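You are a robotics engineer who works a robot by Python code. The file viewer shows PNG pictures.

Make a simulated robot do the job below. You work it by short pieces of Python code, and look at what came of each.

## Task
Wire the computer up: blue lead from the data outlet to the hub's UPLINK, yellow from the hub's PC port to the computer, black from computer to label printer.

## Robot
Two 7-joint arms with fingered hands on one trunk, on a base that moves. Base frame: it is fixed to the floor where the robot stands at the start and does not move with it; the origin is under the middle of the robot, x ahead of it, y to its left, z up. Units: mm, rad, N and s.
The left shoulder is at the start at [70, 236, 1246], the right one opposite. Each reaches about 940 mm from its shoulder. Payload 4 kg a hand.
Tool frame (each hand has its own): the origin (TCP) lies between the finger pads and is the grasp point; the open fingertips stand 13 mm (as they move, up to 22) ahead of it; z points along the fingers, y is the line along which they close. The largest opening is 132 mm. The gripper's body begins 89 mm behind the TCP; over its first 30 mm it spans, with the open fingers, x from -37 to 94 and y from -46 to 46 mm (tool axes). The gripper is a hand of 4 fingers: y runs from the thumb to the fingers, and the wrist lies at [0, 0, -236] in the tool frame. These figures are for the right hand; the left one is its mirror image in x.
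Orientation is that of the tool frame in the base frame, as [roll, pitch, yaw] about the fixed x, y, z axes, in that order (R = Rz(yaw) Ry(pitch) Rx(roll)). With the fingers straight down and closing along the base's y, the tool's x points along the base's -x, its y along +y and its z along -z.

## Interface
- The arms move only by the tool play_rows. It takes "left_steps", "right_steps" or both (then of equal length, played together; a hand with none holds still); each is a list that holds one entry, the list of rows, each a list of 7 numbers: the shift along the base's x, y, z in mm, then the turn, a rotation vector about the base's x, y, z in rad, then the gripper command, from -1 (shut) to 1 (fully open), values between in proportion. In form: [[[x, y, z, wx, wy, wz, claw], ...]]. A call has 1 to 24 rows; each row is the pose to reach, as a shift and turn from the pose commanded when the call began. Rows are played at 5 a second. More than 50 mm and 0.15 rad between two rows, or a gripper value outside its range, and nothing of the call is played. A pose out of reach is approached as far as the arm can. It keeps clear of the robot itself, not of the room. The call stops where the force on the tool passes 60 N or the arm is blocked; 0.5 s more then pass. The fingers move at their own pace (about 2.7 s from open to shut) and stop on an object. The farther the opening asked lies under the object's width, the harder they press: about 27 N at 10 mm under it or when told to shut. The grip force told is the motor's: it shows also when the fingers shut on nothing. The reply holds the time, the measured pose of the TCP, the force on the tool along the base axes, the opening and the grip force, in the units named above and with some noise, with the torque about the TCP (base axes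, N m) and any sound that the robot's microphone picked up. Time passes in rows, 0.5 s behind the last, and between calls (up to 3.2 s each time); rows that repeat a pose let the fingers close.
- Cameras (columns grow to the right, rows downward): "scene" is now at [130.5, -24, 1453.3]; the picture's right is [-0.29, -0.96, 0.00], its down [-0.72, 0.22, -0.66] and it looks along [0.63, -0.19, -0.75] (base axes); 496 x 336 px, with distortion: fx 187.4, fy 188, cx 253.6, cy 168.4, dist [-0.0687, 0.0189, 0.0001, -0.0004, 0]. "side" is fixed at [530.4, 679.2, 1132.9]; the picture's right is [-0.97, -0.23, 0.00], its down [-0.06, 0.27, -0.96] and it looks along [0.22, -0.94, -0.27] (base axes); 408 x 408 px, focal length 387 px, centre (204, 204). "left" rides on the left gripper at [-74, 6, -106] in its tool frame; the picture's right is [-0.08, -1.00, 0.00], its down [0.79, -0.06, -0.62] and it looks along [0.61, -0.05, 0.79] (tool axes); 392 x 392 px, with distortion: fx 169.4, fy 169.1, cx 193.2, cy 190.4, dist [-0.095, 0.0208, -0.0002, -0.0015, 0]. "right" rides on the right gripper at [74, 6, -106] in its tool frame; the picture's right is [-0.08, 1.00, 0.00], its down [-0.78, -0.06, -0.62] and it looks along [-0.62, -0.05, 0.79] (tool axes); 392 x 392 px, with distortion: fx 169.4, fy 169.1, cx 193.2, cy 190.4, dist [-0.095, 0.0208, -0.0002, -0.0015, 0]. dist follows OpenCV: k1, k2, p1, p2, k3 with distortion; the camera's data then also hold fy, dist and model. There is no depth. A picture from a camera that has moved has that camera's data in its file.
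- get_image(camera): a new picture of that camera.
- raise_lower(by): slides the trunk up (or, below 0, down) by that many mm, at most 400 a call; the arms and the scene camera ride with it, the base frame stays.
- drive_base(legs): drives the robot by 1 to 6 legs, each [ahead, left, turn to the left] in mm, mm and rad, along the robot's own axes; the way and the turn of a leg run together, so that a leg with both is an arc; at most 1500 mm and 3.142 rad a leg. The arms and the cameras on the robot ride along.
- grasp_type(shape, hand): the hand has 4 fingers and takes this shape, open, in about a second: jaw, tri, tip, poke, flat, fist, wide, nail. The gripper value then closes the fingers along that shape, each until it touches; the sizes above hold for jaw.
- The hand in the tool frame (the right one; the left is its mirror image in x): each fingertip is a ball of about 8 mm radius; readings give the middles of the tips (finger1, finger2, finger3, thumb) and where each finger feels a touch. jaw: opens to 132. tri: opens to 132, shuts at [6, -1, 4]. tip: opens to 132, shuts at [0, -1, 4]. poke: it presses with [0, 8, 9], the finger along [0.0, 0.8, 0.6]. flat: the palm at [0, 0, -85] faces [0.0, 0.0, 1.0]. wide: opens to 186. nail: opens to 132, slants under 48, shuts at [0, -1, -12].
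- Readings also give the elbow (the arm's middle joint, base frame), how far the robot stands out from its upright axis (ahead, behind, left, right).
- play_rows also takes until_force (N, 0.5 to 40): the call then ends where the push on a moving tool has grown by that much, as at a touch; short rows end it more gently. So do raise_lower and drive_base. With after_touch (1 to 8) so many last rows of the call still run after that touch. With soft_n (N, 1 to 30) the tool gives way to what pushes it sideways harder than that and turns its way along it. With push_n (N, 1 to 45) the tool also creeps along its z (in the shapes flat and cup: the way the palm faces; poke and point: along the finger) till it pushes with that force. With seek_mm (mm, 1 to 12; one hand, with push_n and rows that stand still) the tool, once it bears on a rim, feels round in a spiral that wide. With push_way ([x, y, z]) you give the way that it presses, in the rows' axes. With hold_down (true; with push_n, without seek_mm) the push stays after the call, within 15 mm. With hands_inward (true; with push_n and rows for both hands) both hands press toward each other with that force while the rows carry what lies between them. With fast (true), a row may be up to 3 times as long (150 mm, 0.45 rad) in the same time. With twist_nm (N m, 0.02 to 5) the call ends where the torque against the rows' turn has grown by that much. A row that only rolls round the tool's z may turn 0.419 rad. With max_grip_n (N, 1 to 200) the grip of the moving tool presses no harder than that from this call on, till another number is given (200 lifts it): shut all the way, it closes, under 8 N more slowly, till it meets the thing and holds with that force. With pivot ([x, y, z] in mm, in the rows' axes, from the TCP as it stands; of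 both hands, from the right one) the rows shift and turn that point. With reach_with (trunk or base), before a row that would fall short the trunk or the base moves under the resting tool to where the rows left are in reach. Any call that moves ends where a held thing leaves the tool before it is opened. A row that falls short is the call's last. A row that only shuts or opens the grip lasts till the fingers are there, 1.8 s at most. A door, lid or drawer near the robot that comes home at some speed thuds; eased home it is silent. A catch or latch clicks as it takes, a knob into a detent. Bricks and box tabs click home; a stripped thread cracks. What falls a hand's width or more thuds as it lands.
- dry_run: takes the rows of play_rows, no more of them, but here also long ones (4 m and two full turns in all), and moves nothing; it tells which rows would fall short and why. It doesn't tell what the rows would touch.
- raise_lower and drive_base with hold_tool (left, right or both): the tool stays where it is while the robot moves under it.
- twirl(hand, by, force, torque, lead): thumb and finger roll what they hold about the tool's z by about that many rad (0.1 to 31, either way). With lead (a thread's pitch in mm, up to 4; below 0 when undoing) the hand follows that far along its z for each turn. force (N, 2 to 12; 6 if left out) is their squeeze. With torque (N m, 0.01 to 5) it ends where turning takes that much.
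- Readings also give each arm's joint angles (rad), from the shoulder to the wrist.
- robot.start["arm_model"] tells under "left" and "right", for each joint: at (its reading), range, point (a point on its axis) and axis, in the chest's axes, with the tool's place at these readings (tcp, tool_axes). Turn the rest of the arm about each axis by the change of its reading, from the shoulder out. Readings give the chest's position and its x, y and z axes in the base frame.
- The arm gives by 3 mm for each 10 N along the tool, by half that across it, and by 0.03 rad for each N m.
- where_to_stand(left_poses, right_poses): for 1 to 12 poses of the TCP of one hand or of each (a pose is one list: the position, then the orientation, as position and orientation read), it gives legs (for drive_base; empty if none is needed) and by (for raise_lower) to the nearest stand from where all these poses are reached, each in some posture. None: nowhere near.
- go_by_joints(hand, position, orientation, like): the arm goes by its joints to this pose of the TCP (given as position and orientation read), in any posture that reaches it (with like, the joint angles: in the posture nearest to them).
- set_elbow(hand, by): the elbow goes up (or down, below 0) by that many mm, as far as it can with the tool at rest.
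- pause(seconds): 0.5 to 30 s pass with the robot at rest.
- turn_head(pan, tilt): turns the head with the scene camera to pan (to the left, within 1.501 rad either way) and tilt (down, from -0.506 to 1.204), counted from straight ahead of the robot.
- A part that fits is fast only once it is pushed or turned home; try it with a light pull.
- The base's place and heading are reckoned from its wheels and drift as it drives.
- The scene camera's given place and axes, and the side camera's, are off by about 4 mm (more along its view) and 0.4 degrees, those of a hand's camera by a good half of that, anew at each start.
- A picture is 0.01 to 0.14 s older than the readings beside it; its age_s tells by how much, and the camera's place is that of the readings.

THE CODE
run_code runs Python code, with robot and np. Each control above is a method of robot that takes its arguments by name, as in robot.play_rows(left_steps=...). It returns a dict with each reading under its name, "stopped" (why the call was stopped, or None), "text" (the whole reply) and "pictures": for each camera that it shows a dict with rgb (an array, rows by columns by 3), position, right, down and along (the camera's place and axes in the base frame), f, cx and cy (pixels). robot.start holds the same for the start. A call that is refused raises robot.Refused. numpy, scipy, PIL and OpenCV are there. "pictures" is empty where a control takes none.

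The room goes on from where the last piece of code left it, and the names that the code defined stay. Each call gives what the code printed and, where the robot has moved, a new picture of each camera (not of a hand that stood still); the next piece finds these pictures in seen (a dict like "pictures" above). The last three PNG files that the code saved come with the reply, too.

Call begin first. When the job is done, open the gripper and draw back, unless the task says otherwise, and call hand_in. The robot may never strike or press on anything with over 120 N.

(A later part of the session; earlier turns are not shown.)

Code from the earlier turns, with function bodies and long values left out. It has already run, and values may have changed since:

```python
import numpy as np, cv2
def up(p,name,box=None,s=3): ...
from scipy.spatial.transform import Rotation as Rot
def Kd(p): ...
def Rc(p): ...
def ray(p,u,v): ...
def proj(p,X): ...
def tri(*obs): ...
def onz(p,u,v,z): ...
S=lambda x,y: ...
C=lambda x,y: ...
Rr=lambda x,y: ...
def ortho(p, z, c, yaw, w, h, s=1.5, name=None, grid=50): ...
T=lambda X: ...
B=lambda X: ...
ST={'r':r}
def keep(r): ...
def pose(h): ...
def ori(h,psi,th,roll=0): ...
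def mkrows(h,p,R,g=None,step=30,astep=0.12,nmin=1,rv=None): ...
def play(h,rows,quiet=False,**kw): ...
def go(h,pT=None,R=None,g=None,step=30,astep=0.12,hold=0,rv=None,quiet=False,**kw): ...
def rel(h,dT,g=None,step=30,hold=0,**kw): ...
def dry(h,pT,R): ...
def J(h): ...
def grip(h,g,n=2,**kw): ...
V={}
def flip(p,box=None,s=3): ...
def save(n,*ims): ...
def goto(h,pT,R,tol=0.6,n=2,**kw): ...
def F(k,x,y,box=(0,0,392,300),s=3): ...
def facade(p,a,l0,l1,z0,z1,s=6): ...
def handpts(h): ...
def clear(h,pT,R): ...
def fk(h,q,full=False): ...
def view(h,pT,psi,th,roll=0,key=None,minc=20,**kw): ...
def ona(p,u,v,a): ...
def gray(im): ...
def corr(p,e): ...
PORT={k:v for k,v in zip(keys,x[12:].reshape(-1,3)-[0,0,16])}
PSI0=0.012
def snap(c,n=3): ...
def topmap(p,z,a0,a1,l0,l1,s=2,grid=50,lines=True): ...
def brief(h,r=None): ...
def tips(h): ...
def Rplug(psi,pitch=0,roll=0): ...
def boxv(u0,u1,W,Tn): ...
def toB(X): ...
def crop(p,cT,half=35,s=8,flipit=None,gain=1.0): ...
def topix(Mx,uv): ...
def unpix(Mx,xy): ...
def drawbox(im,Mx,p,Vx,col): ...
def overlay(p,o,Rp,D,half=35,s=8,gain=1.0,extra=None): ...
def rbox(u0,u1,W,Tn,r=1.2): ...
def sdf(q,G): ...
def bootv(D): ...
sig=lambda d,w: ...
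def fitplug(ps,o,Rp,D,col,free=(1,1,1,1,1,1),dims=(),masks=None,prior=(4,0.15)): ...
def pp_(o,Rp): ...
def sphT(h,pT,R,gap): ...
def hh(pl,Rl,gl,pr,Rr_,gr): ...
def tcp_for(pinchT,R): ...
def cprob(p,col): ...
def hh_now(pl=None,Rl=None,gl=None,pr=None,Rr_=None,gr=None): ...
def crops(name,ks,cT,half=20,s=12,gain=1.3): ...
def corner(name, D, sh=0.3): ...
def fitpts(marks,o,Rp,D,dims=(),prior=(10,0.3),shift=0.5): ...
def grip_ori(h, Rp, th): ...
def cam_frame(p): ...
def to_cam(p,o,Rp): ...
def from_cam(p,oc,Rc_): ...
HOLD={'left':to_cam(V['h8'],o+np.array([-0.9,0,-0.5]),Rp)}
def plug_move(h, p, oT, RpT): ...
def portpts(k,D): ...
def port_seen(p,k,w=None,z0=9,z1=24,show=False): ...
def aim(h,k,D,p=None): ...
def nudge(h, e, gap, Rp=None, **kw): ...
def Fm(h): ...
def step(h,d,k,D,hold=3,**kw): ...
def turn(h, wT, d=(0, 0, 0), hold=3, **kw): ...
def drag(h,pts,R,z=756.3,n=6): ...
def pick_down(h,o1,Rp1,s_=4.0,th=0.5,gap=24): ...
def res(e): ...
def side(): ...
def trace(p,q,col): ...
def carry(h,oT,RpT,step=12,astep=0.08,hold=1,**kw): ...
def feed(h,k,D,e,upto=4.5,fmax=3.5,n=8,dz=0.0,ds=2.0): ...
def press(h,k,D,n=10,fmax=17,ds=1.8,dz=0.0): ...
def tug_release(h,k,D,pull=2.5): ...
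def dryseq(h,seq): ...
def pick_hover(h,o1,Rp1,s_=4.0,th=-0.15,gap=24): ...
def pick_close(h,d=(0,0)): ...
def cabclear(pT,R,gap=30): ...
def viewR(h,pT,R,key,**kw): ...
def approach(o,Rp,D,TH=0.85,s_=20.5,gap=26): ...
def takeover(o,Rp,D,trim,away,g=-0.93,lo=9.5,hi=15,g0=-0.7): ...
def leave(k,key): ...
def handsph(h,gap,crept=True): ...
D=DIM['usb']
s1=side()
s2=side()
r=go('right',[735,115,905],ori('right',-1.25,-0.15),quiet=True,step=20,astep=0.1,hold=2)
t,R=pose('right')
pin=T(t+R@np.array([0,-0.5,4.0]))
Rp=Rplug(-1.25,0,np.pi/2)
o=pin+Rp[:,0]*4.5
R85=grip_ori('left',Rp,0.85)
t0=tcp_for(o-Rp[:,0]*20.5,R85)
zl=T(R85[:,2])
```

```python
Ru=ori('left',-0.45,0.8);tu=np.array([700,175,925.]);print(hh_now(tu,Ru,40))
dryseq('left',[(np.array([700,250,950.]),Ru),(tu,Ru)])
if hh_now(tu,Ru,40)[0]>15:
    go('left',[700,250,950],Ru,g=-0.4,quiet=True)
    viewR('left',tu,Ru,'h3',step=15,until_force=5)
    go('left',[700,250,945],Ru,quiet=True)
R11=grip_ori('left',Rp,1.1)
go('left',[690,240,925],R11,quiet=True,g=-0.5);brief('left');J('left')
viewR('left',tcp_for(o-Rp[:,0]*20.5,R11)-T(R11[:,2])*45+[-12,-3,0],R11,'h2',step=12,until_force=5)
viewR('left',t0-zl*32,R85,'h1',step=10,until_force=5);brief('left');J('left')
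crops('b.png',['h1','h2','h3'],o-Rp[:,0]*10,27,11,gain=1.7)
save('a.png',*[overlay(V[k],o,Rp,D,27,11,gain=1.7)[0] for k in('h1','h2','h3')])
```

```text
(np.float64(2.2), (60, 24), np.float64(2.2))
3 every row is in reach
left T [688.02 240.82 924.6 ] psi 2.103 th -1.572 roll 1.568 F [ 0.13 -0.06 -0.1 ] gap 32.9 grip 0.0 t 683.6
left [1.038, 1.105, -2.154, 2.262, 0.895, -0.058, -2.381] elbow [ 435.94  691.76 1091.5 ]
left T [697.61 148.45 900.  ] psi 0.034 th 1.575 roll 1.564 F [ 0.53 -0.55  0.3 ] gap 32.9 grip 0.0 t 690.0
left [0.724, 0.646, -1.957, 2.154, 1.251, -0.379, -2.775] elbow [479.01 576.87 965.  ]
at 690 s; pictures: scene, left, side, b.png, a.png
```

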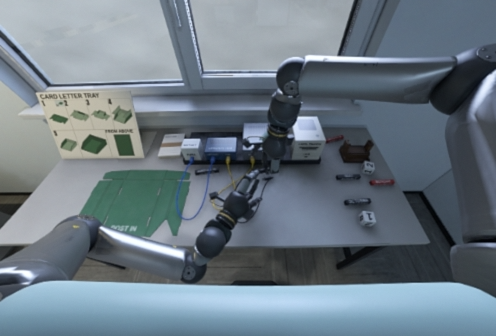

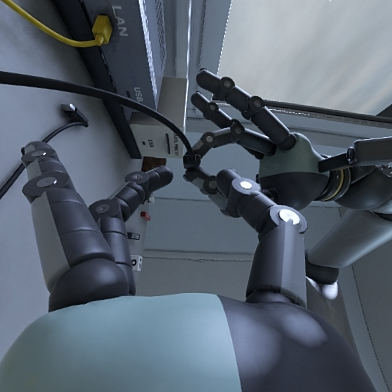

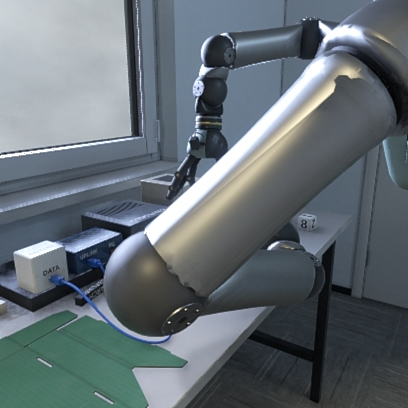

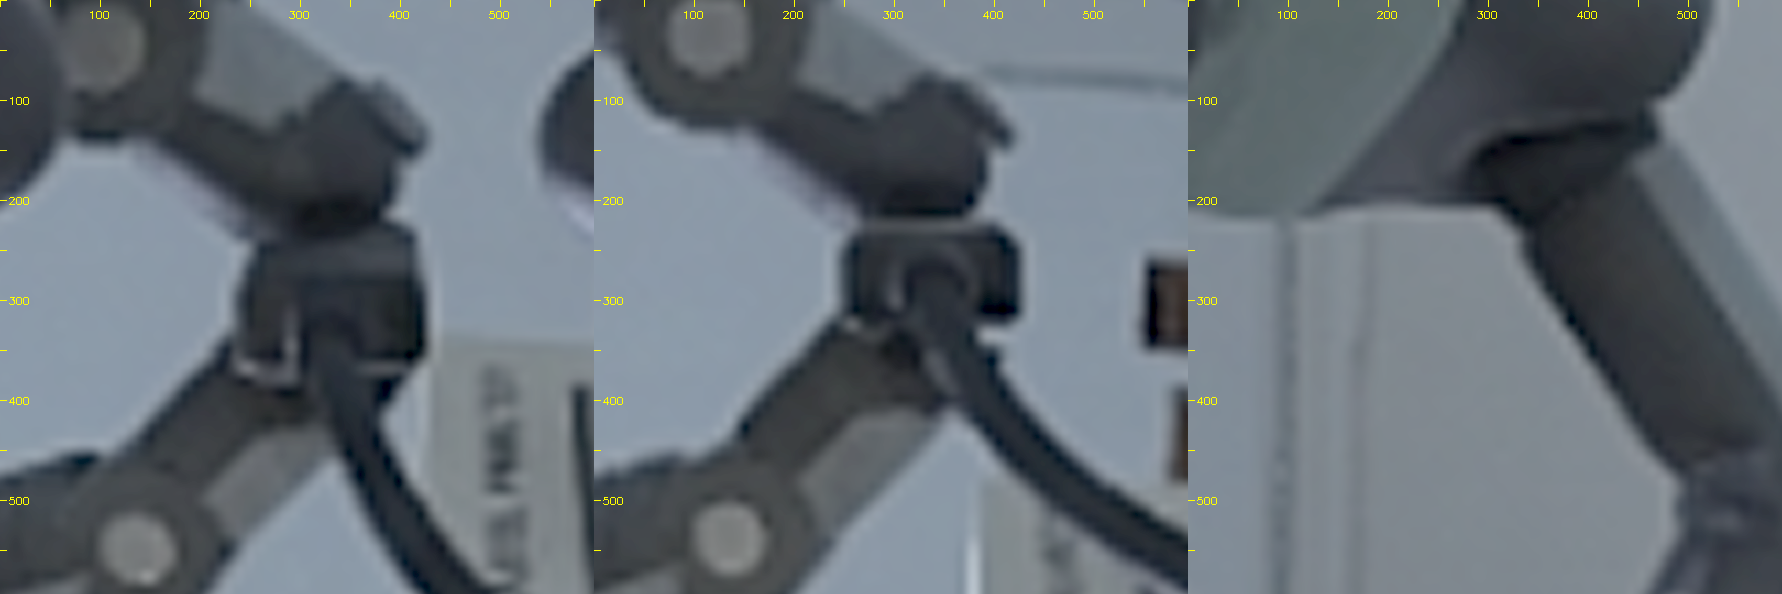

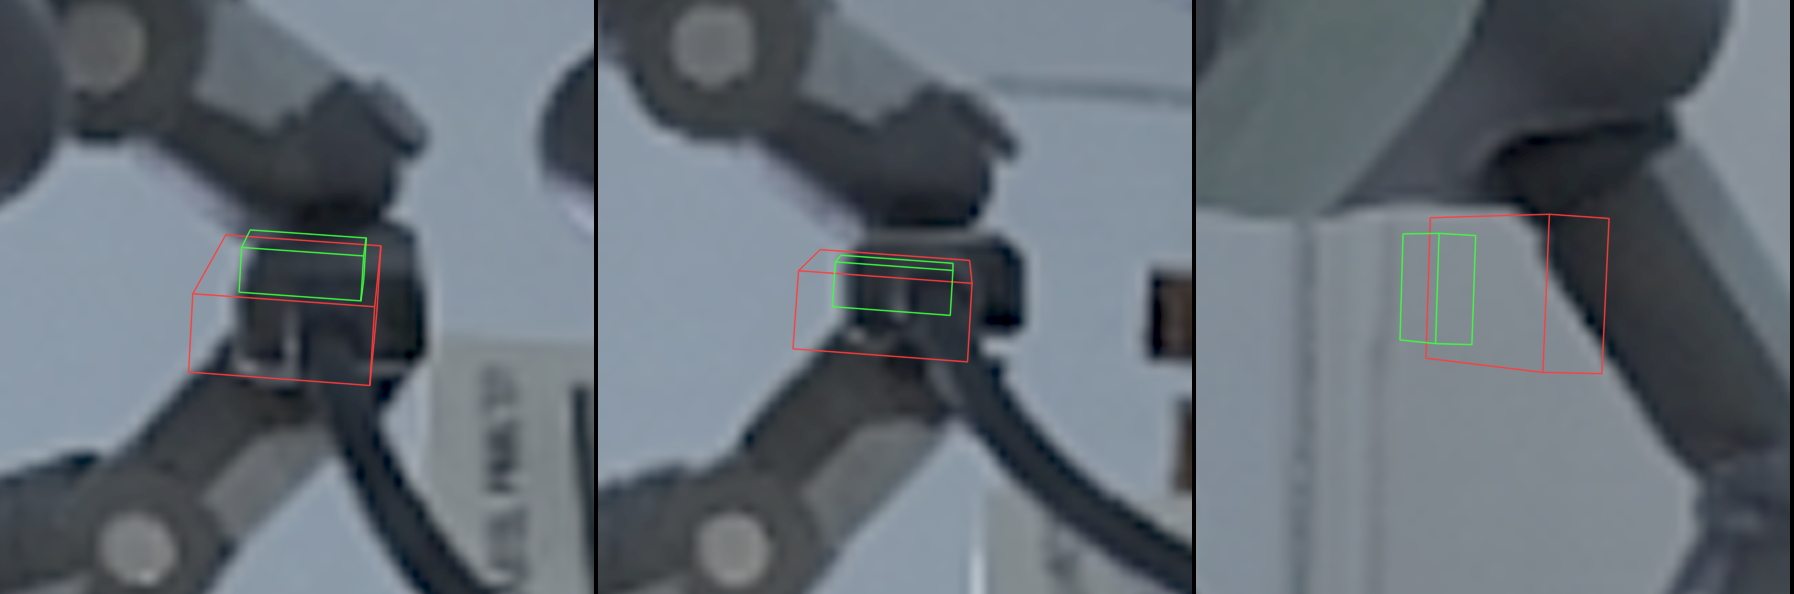

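```python
R10=grip_ori('left',Rp,0.95)
tq=np.array([668,100,900.]);print(hh_now(tq,R10,33));dryseq('left',[(np.array([675,145,900.]),R10),(tq,R10)])
if hh_now(tq,R10,33)[0]>12:
    go('left',[678,145,900],R10,quiet=True,step=12)
    viewR('left',tq,R10,'h3',step=12,until_force=5);J('left')
    crops('b.png',['h3'],o-Rp[:,0]*10+[0,0,-3],30,14,gain=1.8)
```

```text
(np.float64(17.1), (15, 23), np.float64(66.3))
2 every row is in reach
left [0.714, 0.572, -1.977, 2.155, 1.208, -0.367, -2.817] elbow [482.79 556.72 952.6 ]
at 694 s; pictures: scene, left, side, b.png
```

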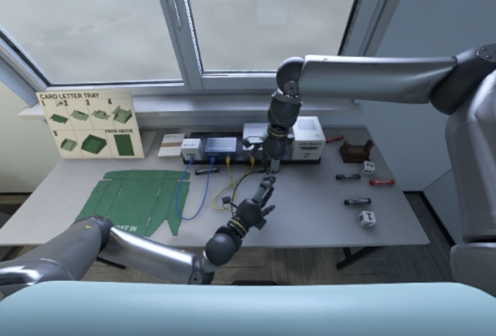

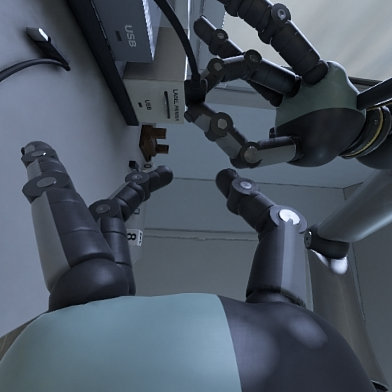

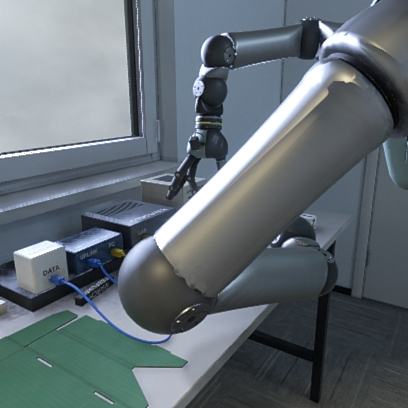

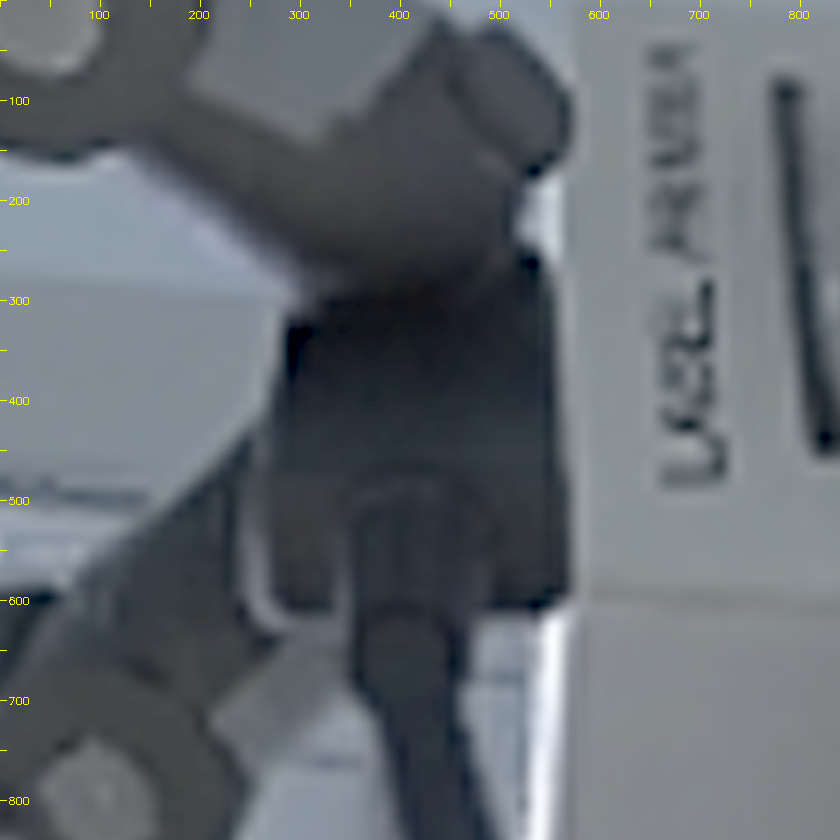

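```python
mk={'h1':dict(rtl=(238,268),rtr=(423,278),rbr=(424,368),rbl=(236,360),ftr=(410,226)),
'h2':dict(rtl=(252,230),rtr=(424,236),rbr=(426,322),rbl=(249,318)),
'h3':dict(rtl=(248,472),rtr=(570,468),rbr=(572,610),rbl=(250,620),ftr=(546,252))}
D['Tn']=7.3;D['W']=15.3
o1,R1,D1=fitpts(mk,o+[0,0,-3],Rp,D,dims=('W','Tn'),prior=(3,0.1),shift=1.0)
print(o1,(o1-o)@Rp,Rot.from_matrix(R1).as_euler('ZYX'),D1,(tips('right')[[1,3]]-o1)@R1)
save('a.png',*[overlay(V[k],o1,R1,D1,27,11,gain=1.7)[0] for k in('h1','h2','h3')])
```

```text
rms px 0.24 shifts [-0.13 -0.18 -0.63  0.34  0.46 -0.03] sd [1.83 0.69 0.82] [0.85 0.83 0.73]
[733.64 110.6  899.43] [-1.35 -2.62  1.68] [-1.22 -0.05  1.52] {'Lb': 26.6, 'W': np.float64(15.919364839854456), 'Tn': np.float64(7.887680333086598), 'Lm': 9.4, 'Wm': 11.8, 'Tm': 4.4} [[-2.73  1.21 -9.73]
 [-3.59  2.97  9.87]]
at 694 s; pictures: a.png
```

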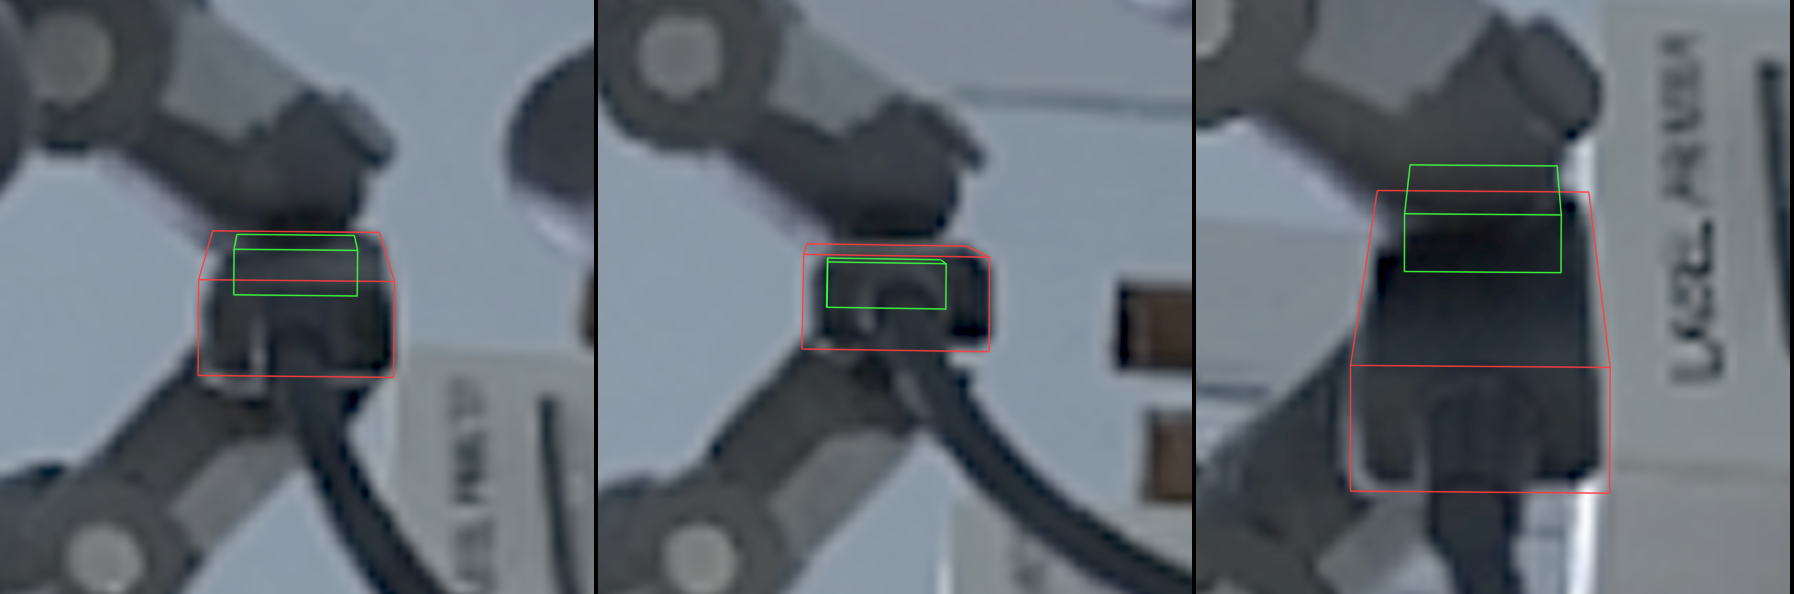

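```python
D['W']=15.6;D['Tn']=7.6;o,Rp=o1,R1
go('left',[680,145,899],grip_ori('left',Rp,0.85),quiet=True,step=12)
approach(o,Rp,D,s_=21,gap=26);J('left')
```

```text
[722.95 132.2  897.94] (np.float64(5.1), (15, 16), np.float64(48.6))
left T [706.03 140.17 897.7 ] psi -0.410 th 1.578 roll 1.500 F [-0.07  0.19  0.1 ] gap 29.3 grip 0.1 t 696.8
left T [723.04 132.64 898.4 ] psi -0.479 th 1.573 roll 1.499 F [-0.14  0.37 -1.6 ] gap 25.3 grip 0.2 t 699.0
[[-20.14 -21.6   -1.88]
 [-21.93  22.1    0.53]] None
left [0.648, 0.602, -1.798, 2.087, 1.152, -0.408, -2.705] elbow [470.5  560.46 948.2 ]
at 699 s; pictures: scene, left, side, a.png
```

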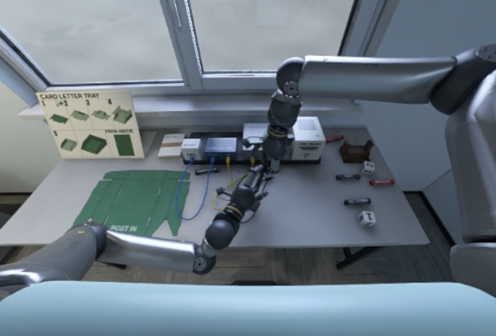

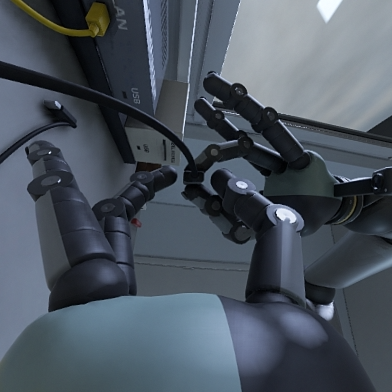

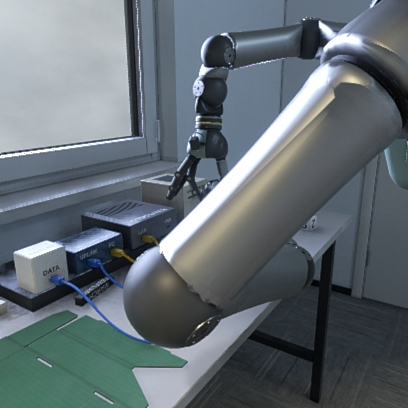

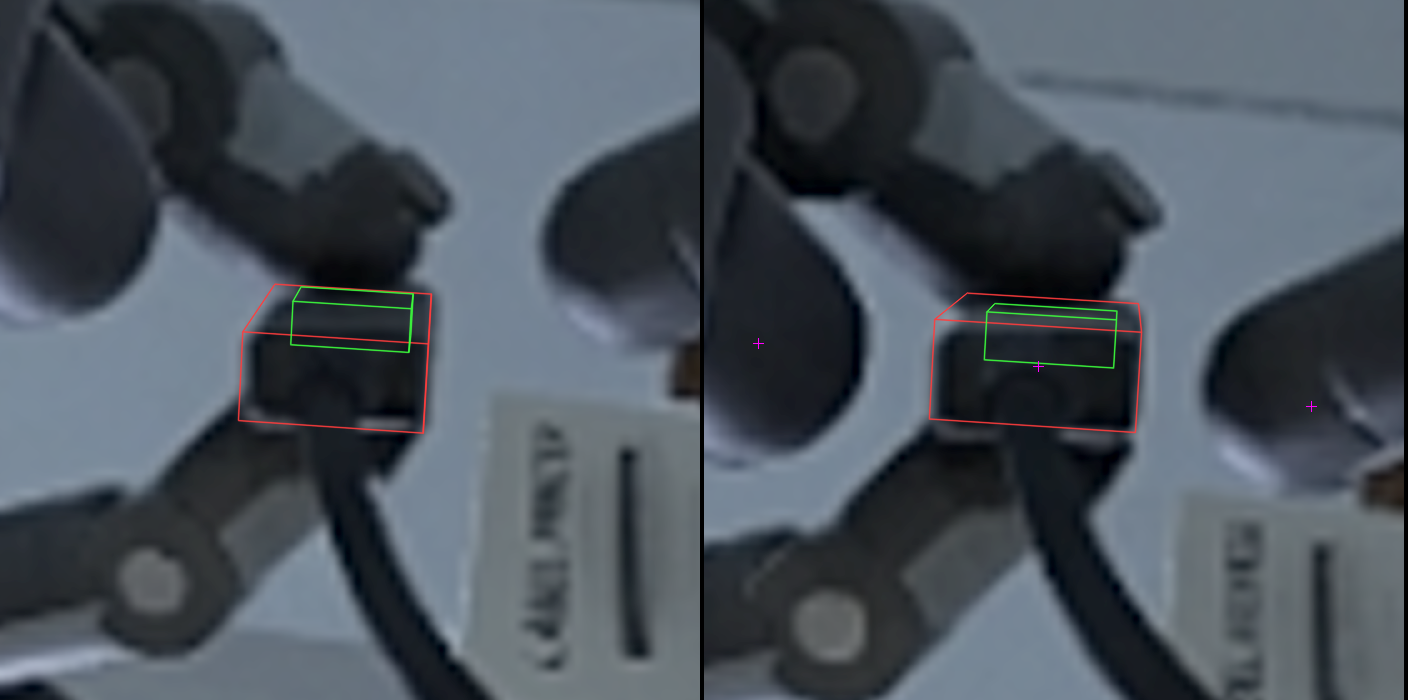

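```python
t,R=pose('left');Rl=Rot.from_rotvec(B(Rp[:,0])*-0.05).as_matrix()@grip_ori('left',Rp,0.85)
tl=tcp_for(o-Rp[:,0]*21-Rp[:,2]*0.4,Rl)
goto('left',tl,Rl,g=21/66-1,step=3,n=1);V['h5']=snap('left');print((tips('left')[[1,3]]-o)@Rp,ST['r'].get('left_touch'))
save('a.png',overlay(V['h5'],o,Rp,D,28,14,extra=np.r_[tips('left')[[1,3]],[o-Rp[:,0]*21]],gain=1.6)[0],crop(V['h5'],o-Rp[:,0]*8,28,14,gain=1.6)[0])
```

```text
left T [720.99 133.26 897.9 ] psi -0.776 th 1.539 roll 1.456 F [-0.76  0.04  0.3 ] gap 22.0 grip 0.1 t 700.5
[[-21.75 -19.75   2.07]
 [-23.19  19.05   1.3 ]] None
at 701 s; pictures: scene, left, side, a.png
```

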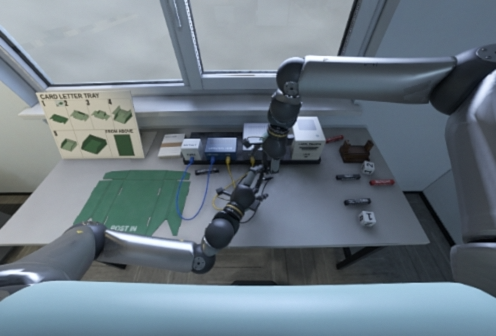

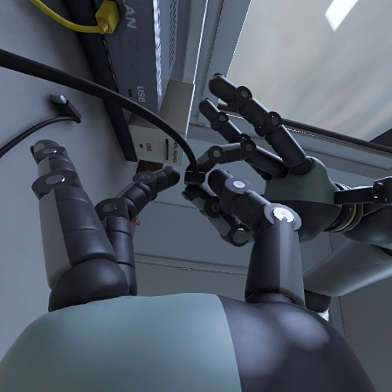

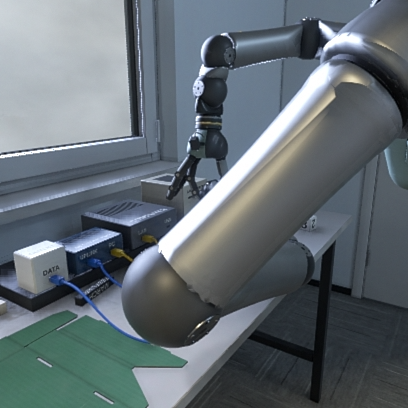

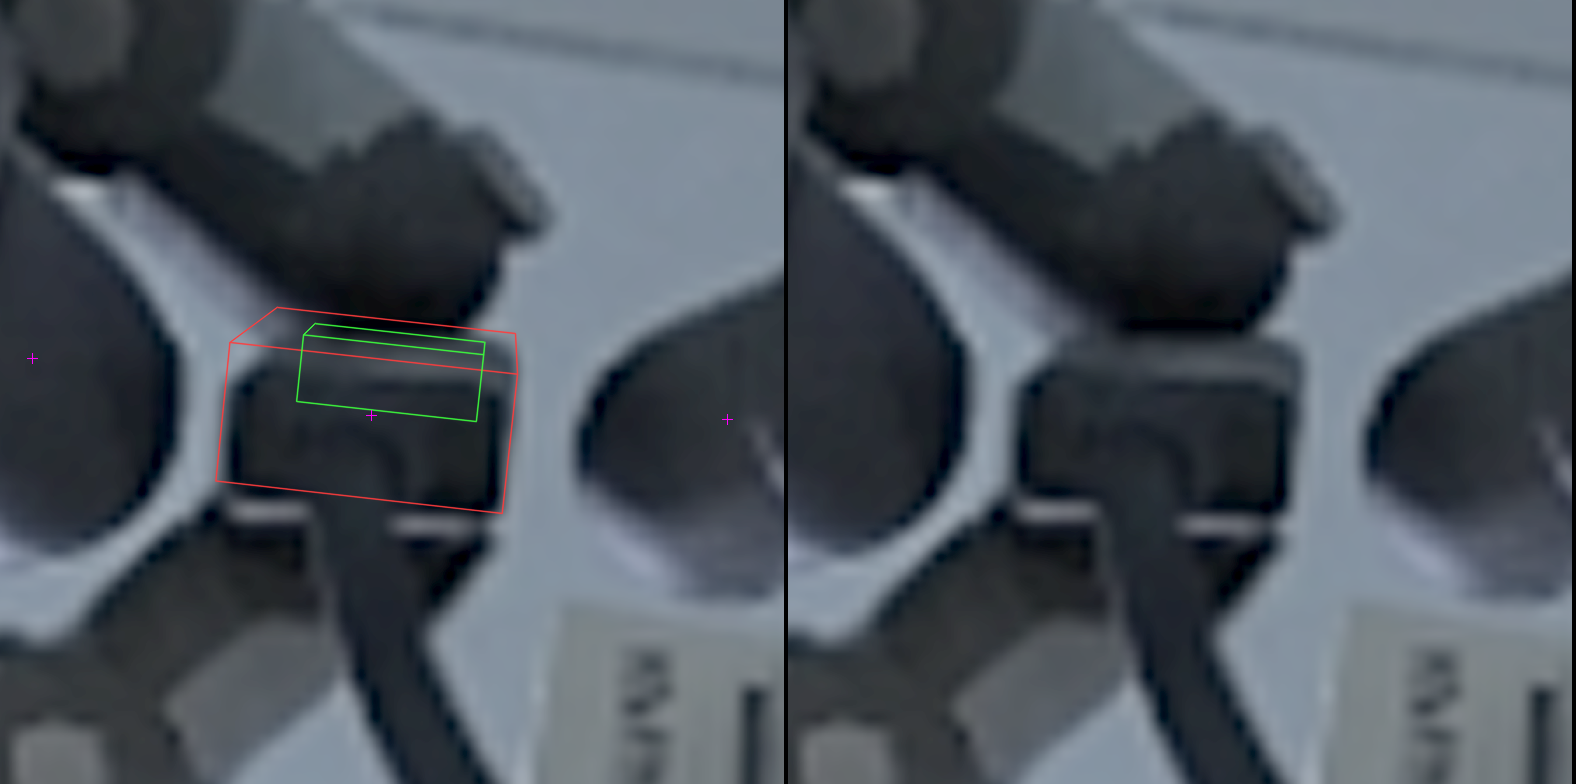

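```python
rel('left',Rp@np.array([1.0,0,-1.2]),hold=2,quiet=True);V['h6']=snap('left')
r=grip('left',-0.93,6,max_grip_n=25);brief('left');print(r.get('left_touch'),r['left_fingertips'],r['right_wrist_force'],r.get('right_touch'))
V['h7']=snap('left')
save('a.png',crop(V['h6'],o-Rp[:,0]*8,28,14,gain=1.6)[0],crop(V['h7'],o-Rp[:,0]*8,28,14,gain=1.6)[0])
```

```text
left T [724.32 132.91 898.4 ] psi -0.776 th 1.539 roll 1.456 F [ 1.61 -0.89  0.1 ] gap 13.4 grip 24.3 t 703.3
[None, [0.6, 7.8, 4.0], None, [-1.1, -7.4, 3.0]] [[-23.0, 88.4, -0.7], [0.4, 13.9, 3.5], [23.2, 83.5, 2.0], [0.7, -13.8, 2.7]] [-0.7, 1.1, 0.0] [None, [-0.5, 4.0, 5.2], None, [0.0, -4.9, 4.3]]
at 703 s; pictures: scene, left, side, a.png
```

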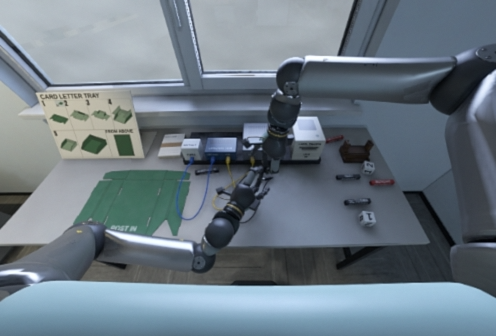

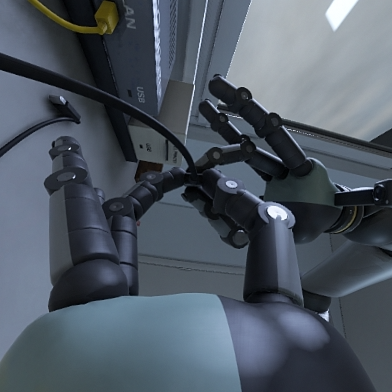

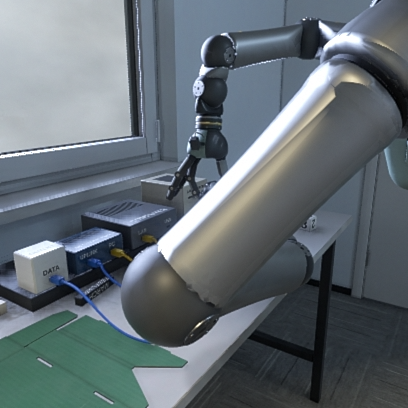

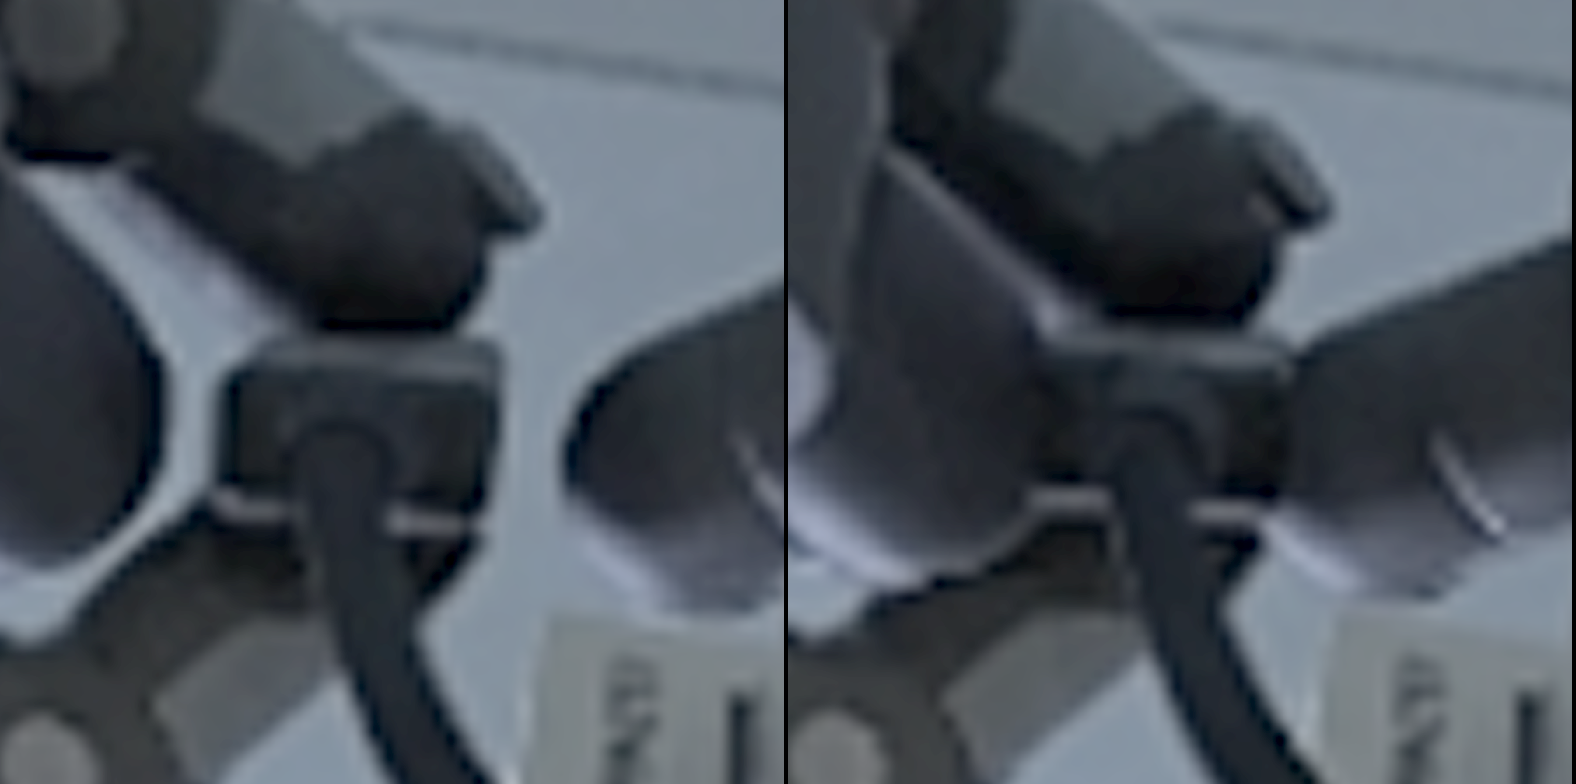

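```python
r=grip('right',-0.72,4);brief('right')
r=rel('right',Rp[:,0]*30+np.array([0,0,20.]),step=8,until_force=4,hold=1);brief('left');print(r.get('left_touch'),r['left_fingertips'])
V['h8']=snap('left')
crops('b.png',['h8'],o-Rp[:,0]*12,25,16,gain=1.7)
save('a.png',overlay(V['h8'],o,Rp,D,28,14,gain=1.6)[0],crop(snap('right'),o-Rp[:,0]*8,35,11,gain=1.6)[0])
```

```text
right T [733.79 112.96 905.3 ] psi -1.258 th -0.152 roll 0.002 F [ 0.13  0.8  -0.2 ] gap 20.5 grip 0.0 t 705.1
right T [744.05  87.75 925.3 ] psi -1.258 th -0.152 roll 0.000 F [ 0.01 -0.32  0.6 ] gap 20.5 grip 0.1 t 707.8
left T [723.77 131.53 896.8 ] psi -0.776 th 1.539 roll 1.456 F [0.69 0.15 0.2 ] gap 13.4 grip 23.7 t 707.8
[None, [0.0, 7.8, 3.5], None, [0.1, -8.8, 3.6]] [[-23.0, 88.4, -0.7], [0.4, 13.9, 3.5], [23.7, 81.2, 3.6], [0.7, -13.8, 2.7]]
at 708 s; pictures: scene, right, side, b.png, a.png
```

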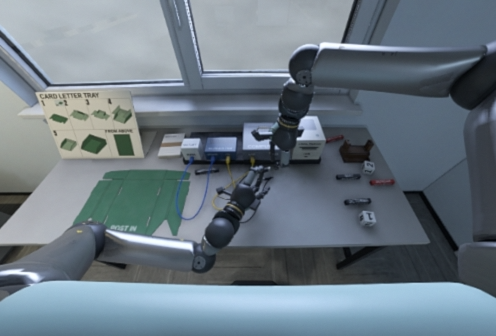

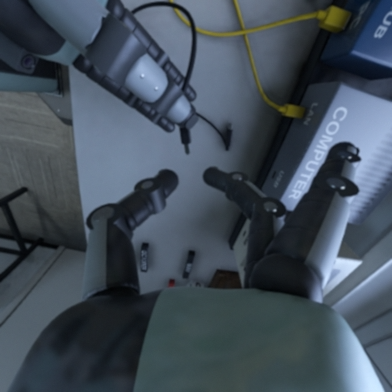

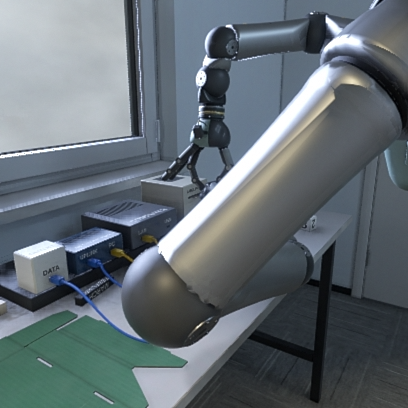

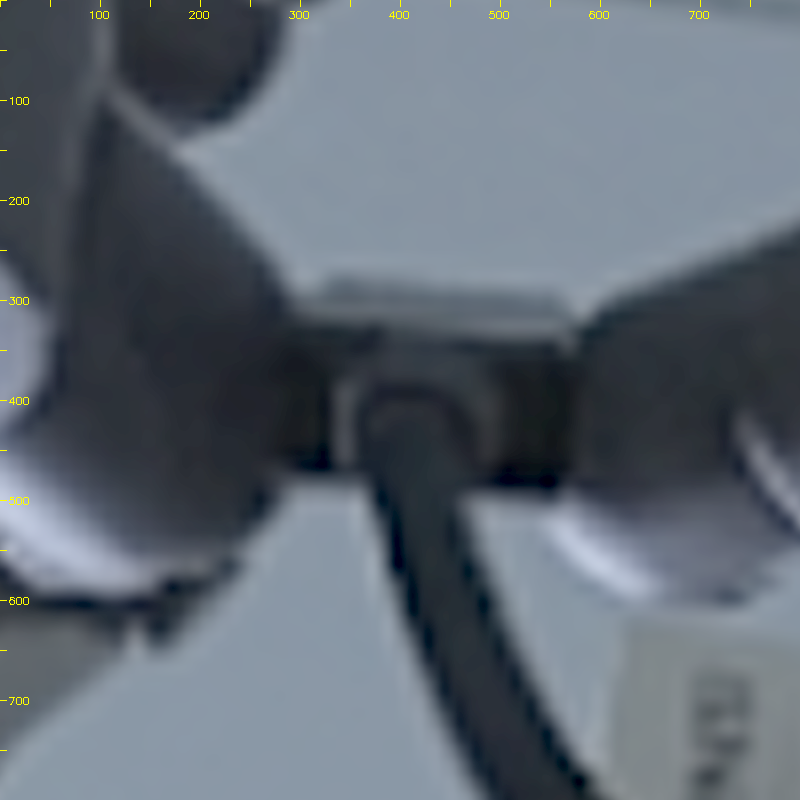

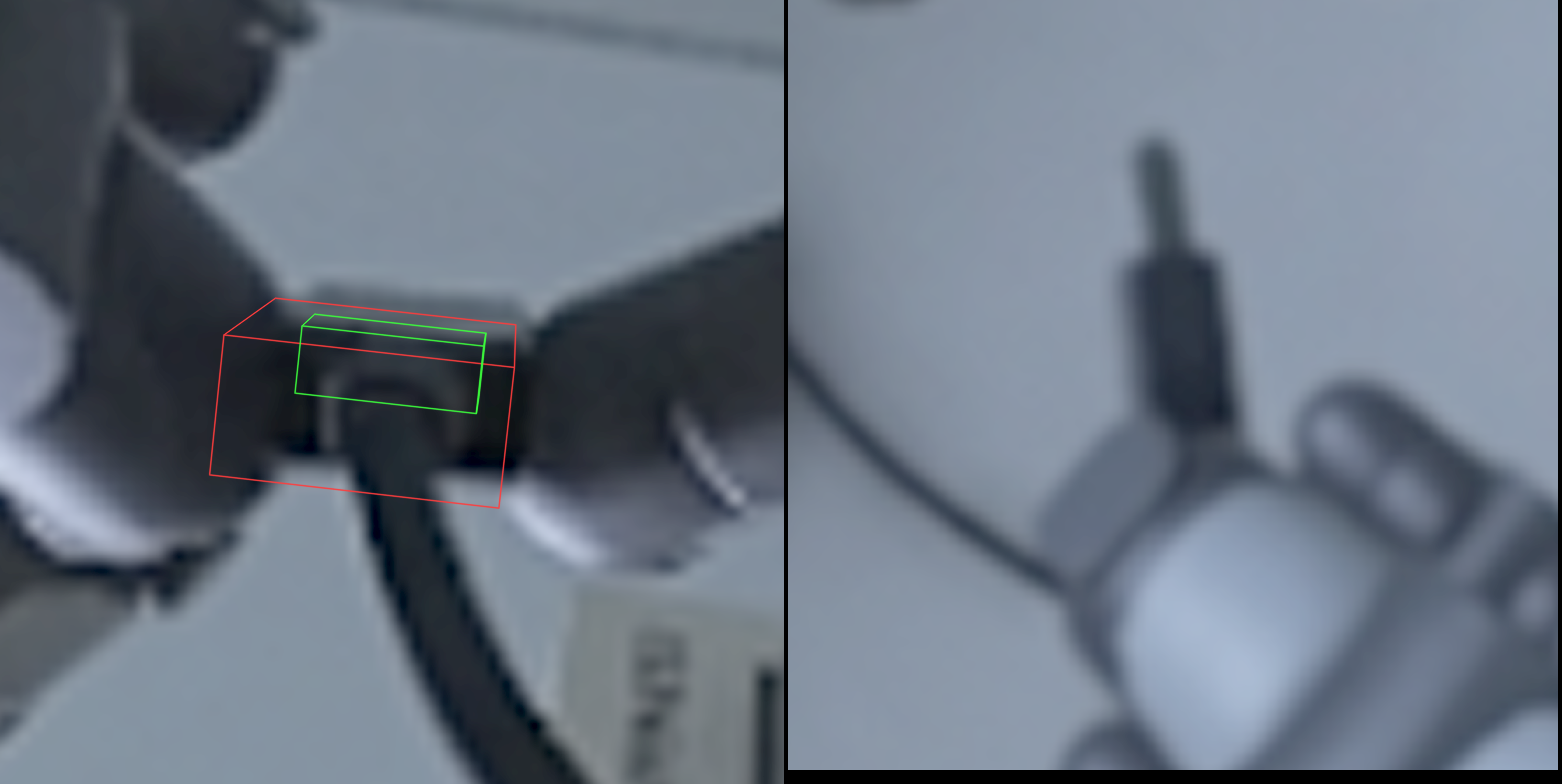

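```python
o1,R1,D1=fitpts({'h8':dict(rtl=(256,318),rtr=(589,342),rbl=(246,470),rbr=(579,494),ftl=(320,275),ftr=(572,296))},o,Rp,D,prior=([0.7,3,3],0.08),shift=0.01)
print((o1-o)@Rp,Rot.from_matrix(R1).as_euler('ZYX'))
HOLD['left']=to_cam(V['h8'],o1,R1)
r=rel('right',[-10,-60,60],step=20,quiet=True)
r=go('right',[700,-90,980],ori('right',-0.6,0.0),quiet=True)
r=go('right',[660,-260,980],ori('right',0.5,0.3),quiet=True);brief('right');J('right')
r=carry('left',[755,110,880],Rplug(-0.9,0,0.8),quiet=True);brief('left');s1=side()
r=carry('left',[785,90,850],Rplug(-0.4,0,0),quiet=True);brief('left');J('left');print(r.get('left_touch'))
```

```text
rms px 0.30 shifts [-0.  0.] sd [0.74 0.45 0.27] [1.01 0.68 1.13]
[-0.23 -1.43  1.72] [-1.23 -0.05  1.48]
right T [ 661.03 -259.98  977.9 ] psi 0.502 th 0.300 roll 0.009 F [ 1.05  0.61 -0.5 ] gap 20.5 grip 0.0 t 714.4
right [2.806, 1.517, -2.532, 2.138, -1.471, 0.164, 0.126] elbow [ 331.67 -426.8  1218.9 ]
left T [741.27 129.83 881.2 ] psi -0.909 th 0.998 roll 0.786 F [ 0.08  0.35 -0.9 ] gap 13.4 grip 23.8 t 717.5
left T [761.89  98.57 852.  ] psi -0.401 th 0.836 roll -0.016 F [0.32 0.01 0.  ] gap 13.4 grip 23.1 t 720.4
left [0.187, 0.052, -0.857, 2.03, 0.723, -1.285, -1.829] elbow [377.1  384.53 855.  ]
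[None, [0.3, 8.5, 3.4], None, [-0.1, -8.1, 3.4]]
at 720 s; pictures: scene, right, left, side
```

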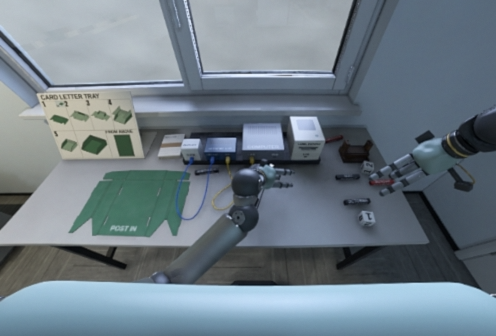

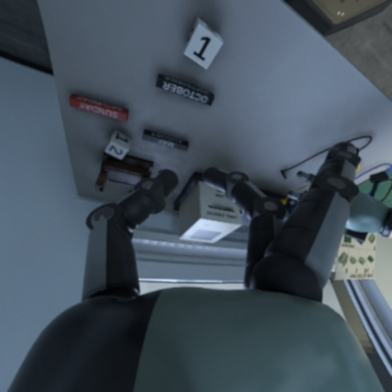

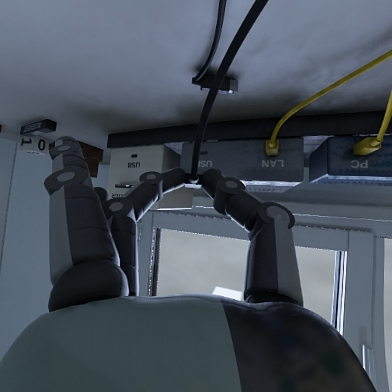

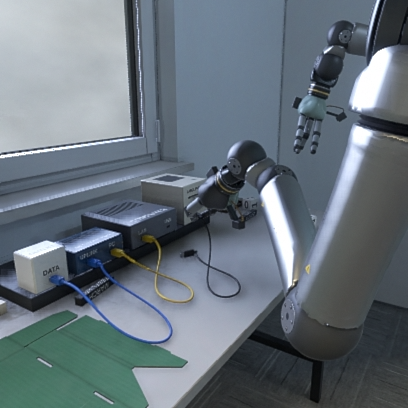

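```python
r=robot.set_elbow(hand='left',by=200);keep(r);print(r['text'][:200]);brief('left');J('left')
p=snap('left');t,R=plug_move('left',p,PORT['usb']+[-45,0,8],Rplug(PSI0));t2,R2=plug_move('left',p,PORT['usb']+[1,0,0],Rplug(PSI0))
dryseq('left',[(t,R),(t2,R2)]);print(t2,clear('left',t2,R2))
```

```text
clock: 723.0
left_position: [750.0, -172.7, 851.3]
left_orientation: [3.118, -0.84, -0.742]
left_wrist_force: [1.1, -0.4, -1.4]
left_ft_torque: [-0.02, -0.03, -0.01]
left_finger_gap: 13.2
left_grasp_f
left T [763.06 100.29 851.3 ] psi -0.403 th 0.840 roll -0.016 F [ 1.17  0.01 -1.4 ] gap 13.2 grip 22.8 t 723.0
    ['left hand out of reach, approached as far as the arm can: row 1']
left [0.885, 0.41, -1.227, 2.014, -0.958, -1.199, 0.415] elbow [552.5  501.71 992.5 ]
2 every row is in reach
[865.96  66.14 789.64] (np.float64(32.5), np.float64(-0.9))
at 723 s; pictures: scene, side
```

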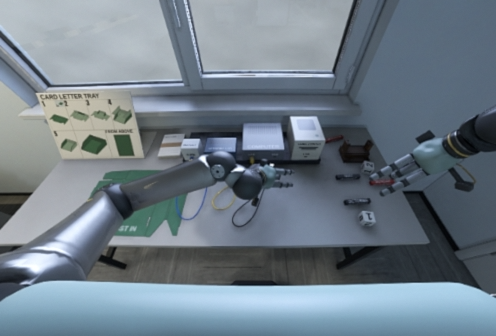

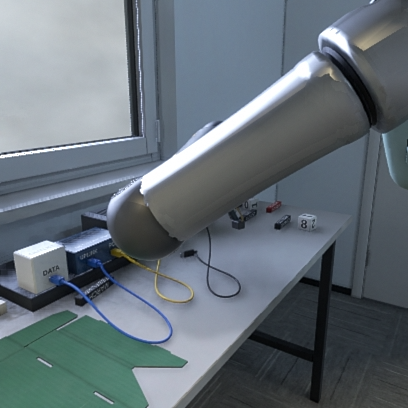

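```python
r=carry('left',PORT['usb']+[-32,0,14],Rplug(PSI0),quiet=True,hold=3);brief('left');J('left')
e,p,o,Rp,Ps=aim('left','usb',D);V['n1']=p
im1=overlay(p,o,Rp,D,32,12,gain=1.7,extra=portpts('usb',D)+(Ps-PORT['usb']))[0]
r=carry('left',PORT['usb']+[-20,0,0],Rplug(PSI0),step=6,until_force=4,hold=3,quiet=True);brief('left');print(r.get('left_touch'))
e,p,o,Rp,Ps=aim('left','usb',D);V['n2']=p
crops('b.png',['n2'],o-Rp[:,0]*15,25,16,gain=1.9)
save('a.png',im1,overlay(p,o,Rp,D,32,12,gain=1.7)[0])
```

```text
left T [833.16  66.02 805.5 ] psi 0.007 th 0.833 roll -0.010 F [ 0.11  0.57 -0.4 ] gap 13.2 grip 23.4 t 725.3
left [0.915, 0.117, -1.318, 1.552, -0.737, -1.415, 0.492] elbow [572.56 402.15 987.5 ]
tip-port [-23.29   0.35  14.04] match 0.36 shift [ 0.83 -0.39] psi 0.000 pitch -0.003 roll 0.004
left T [844.89  64.32 790.4 ] psi 0.008 th 0.835 roll -0.018 F [ 0.28  0.1  -0.2 ] gap 13.2 grip 23.0 t 726.9
[None, [0.3, 9.0, 4.0], None, [0.4, -7.2, 3.2]]
tip-port [-9.44 -1.59 -0.44] match 0.84 shift [ 0.04 -0.2 ] psi -0.000 pitch -0.004 roll -0.003
at 727 s; pictures: scene, left, side, b.png, a.png
```

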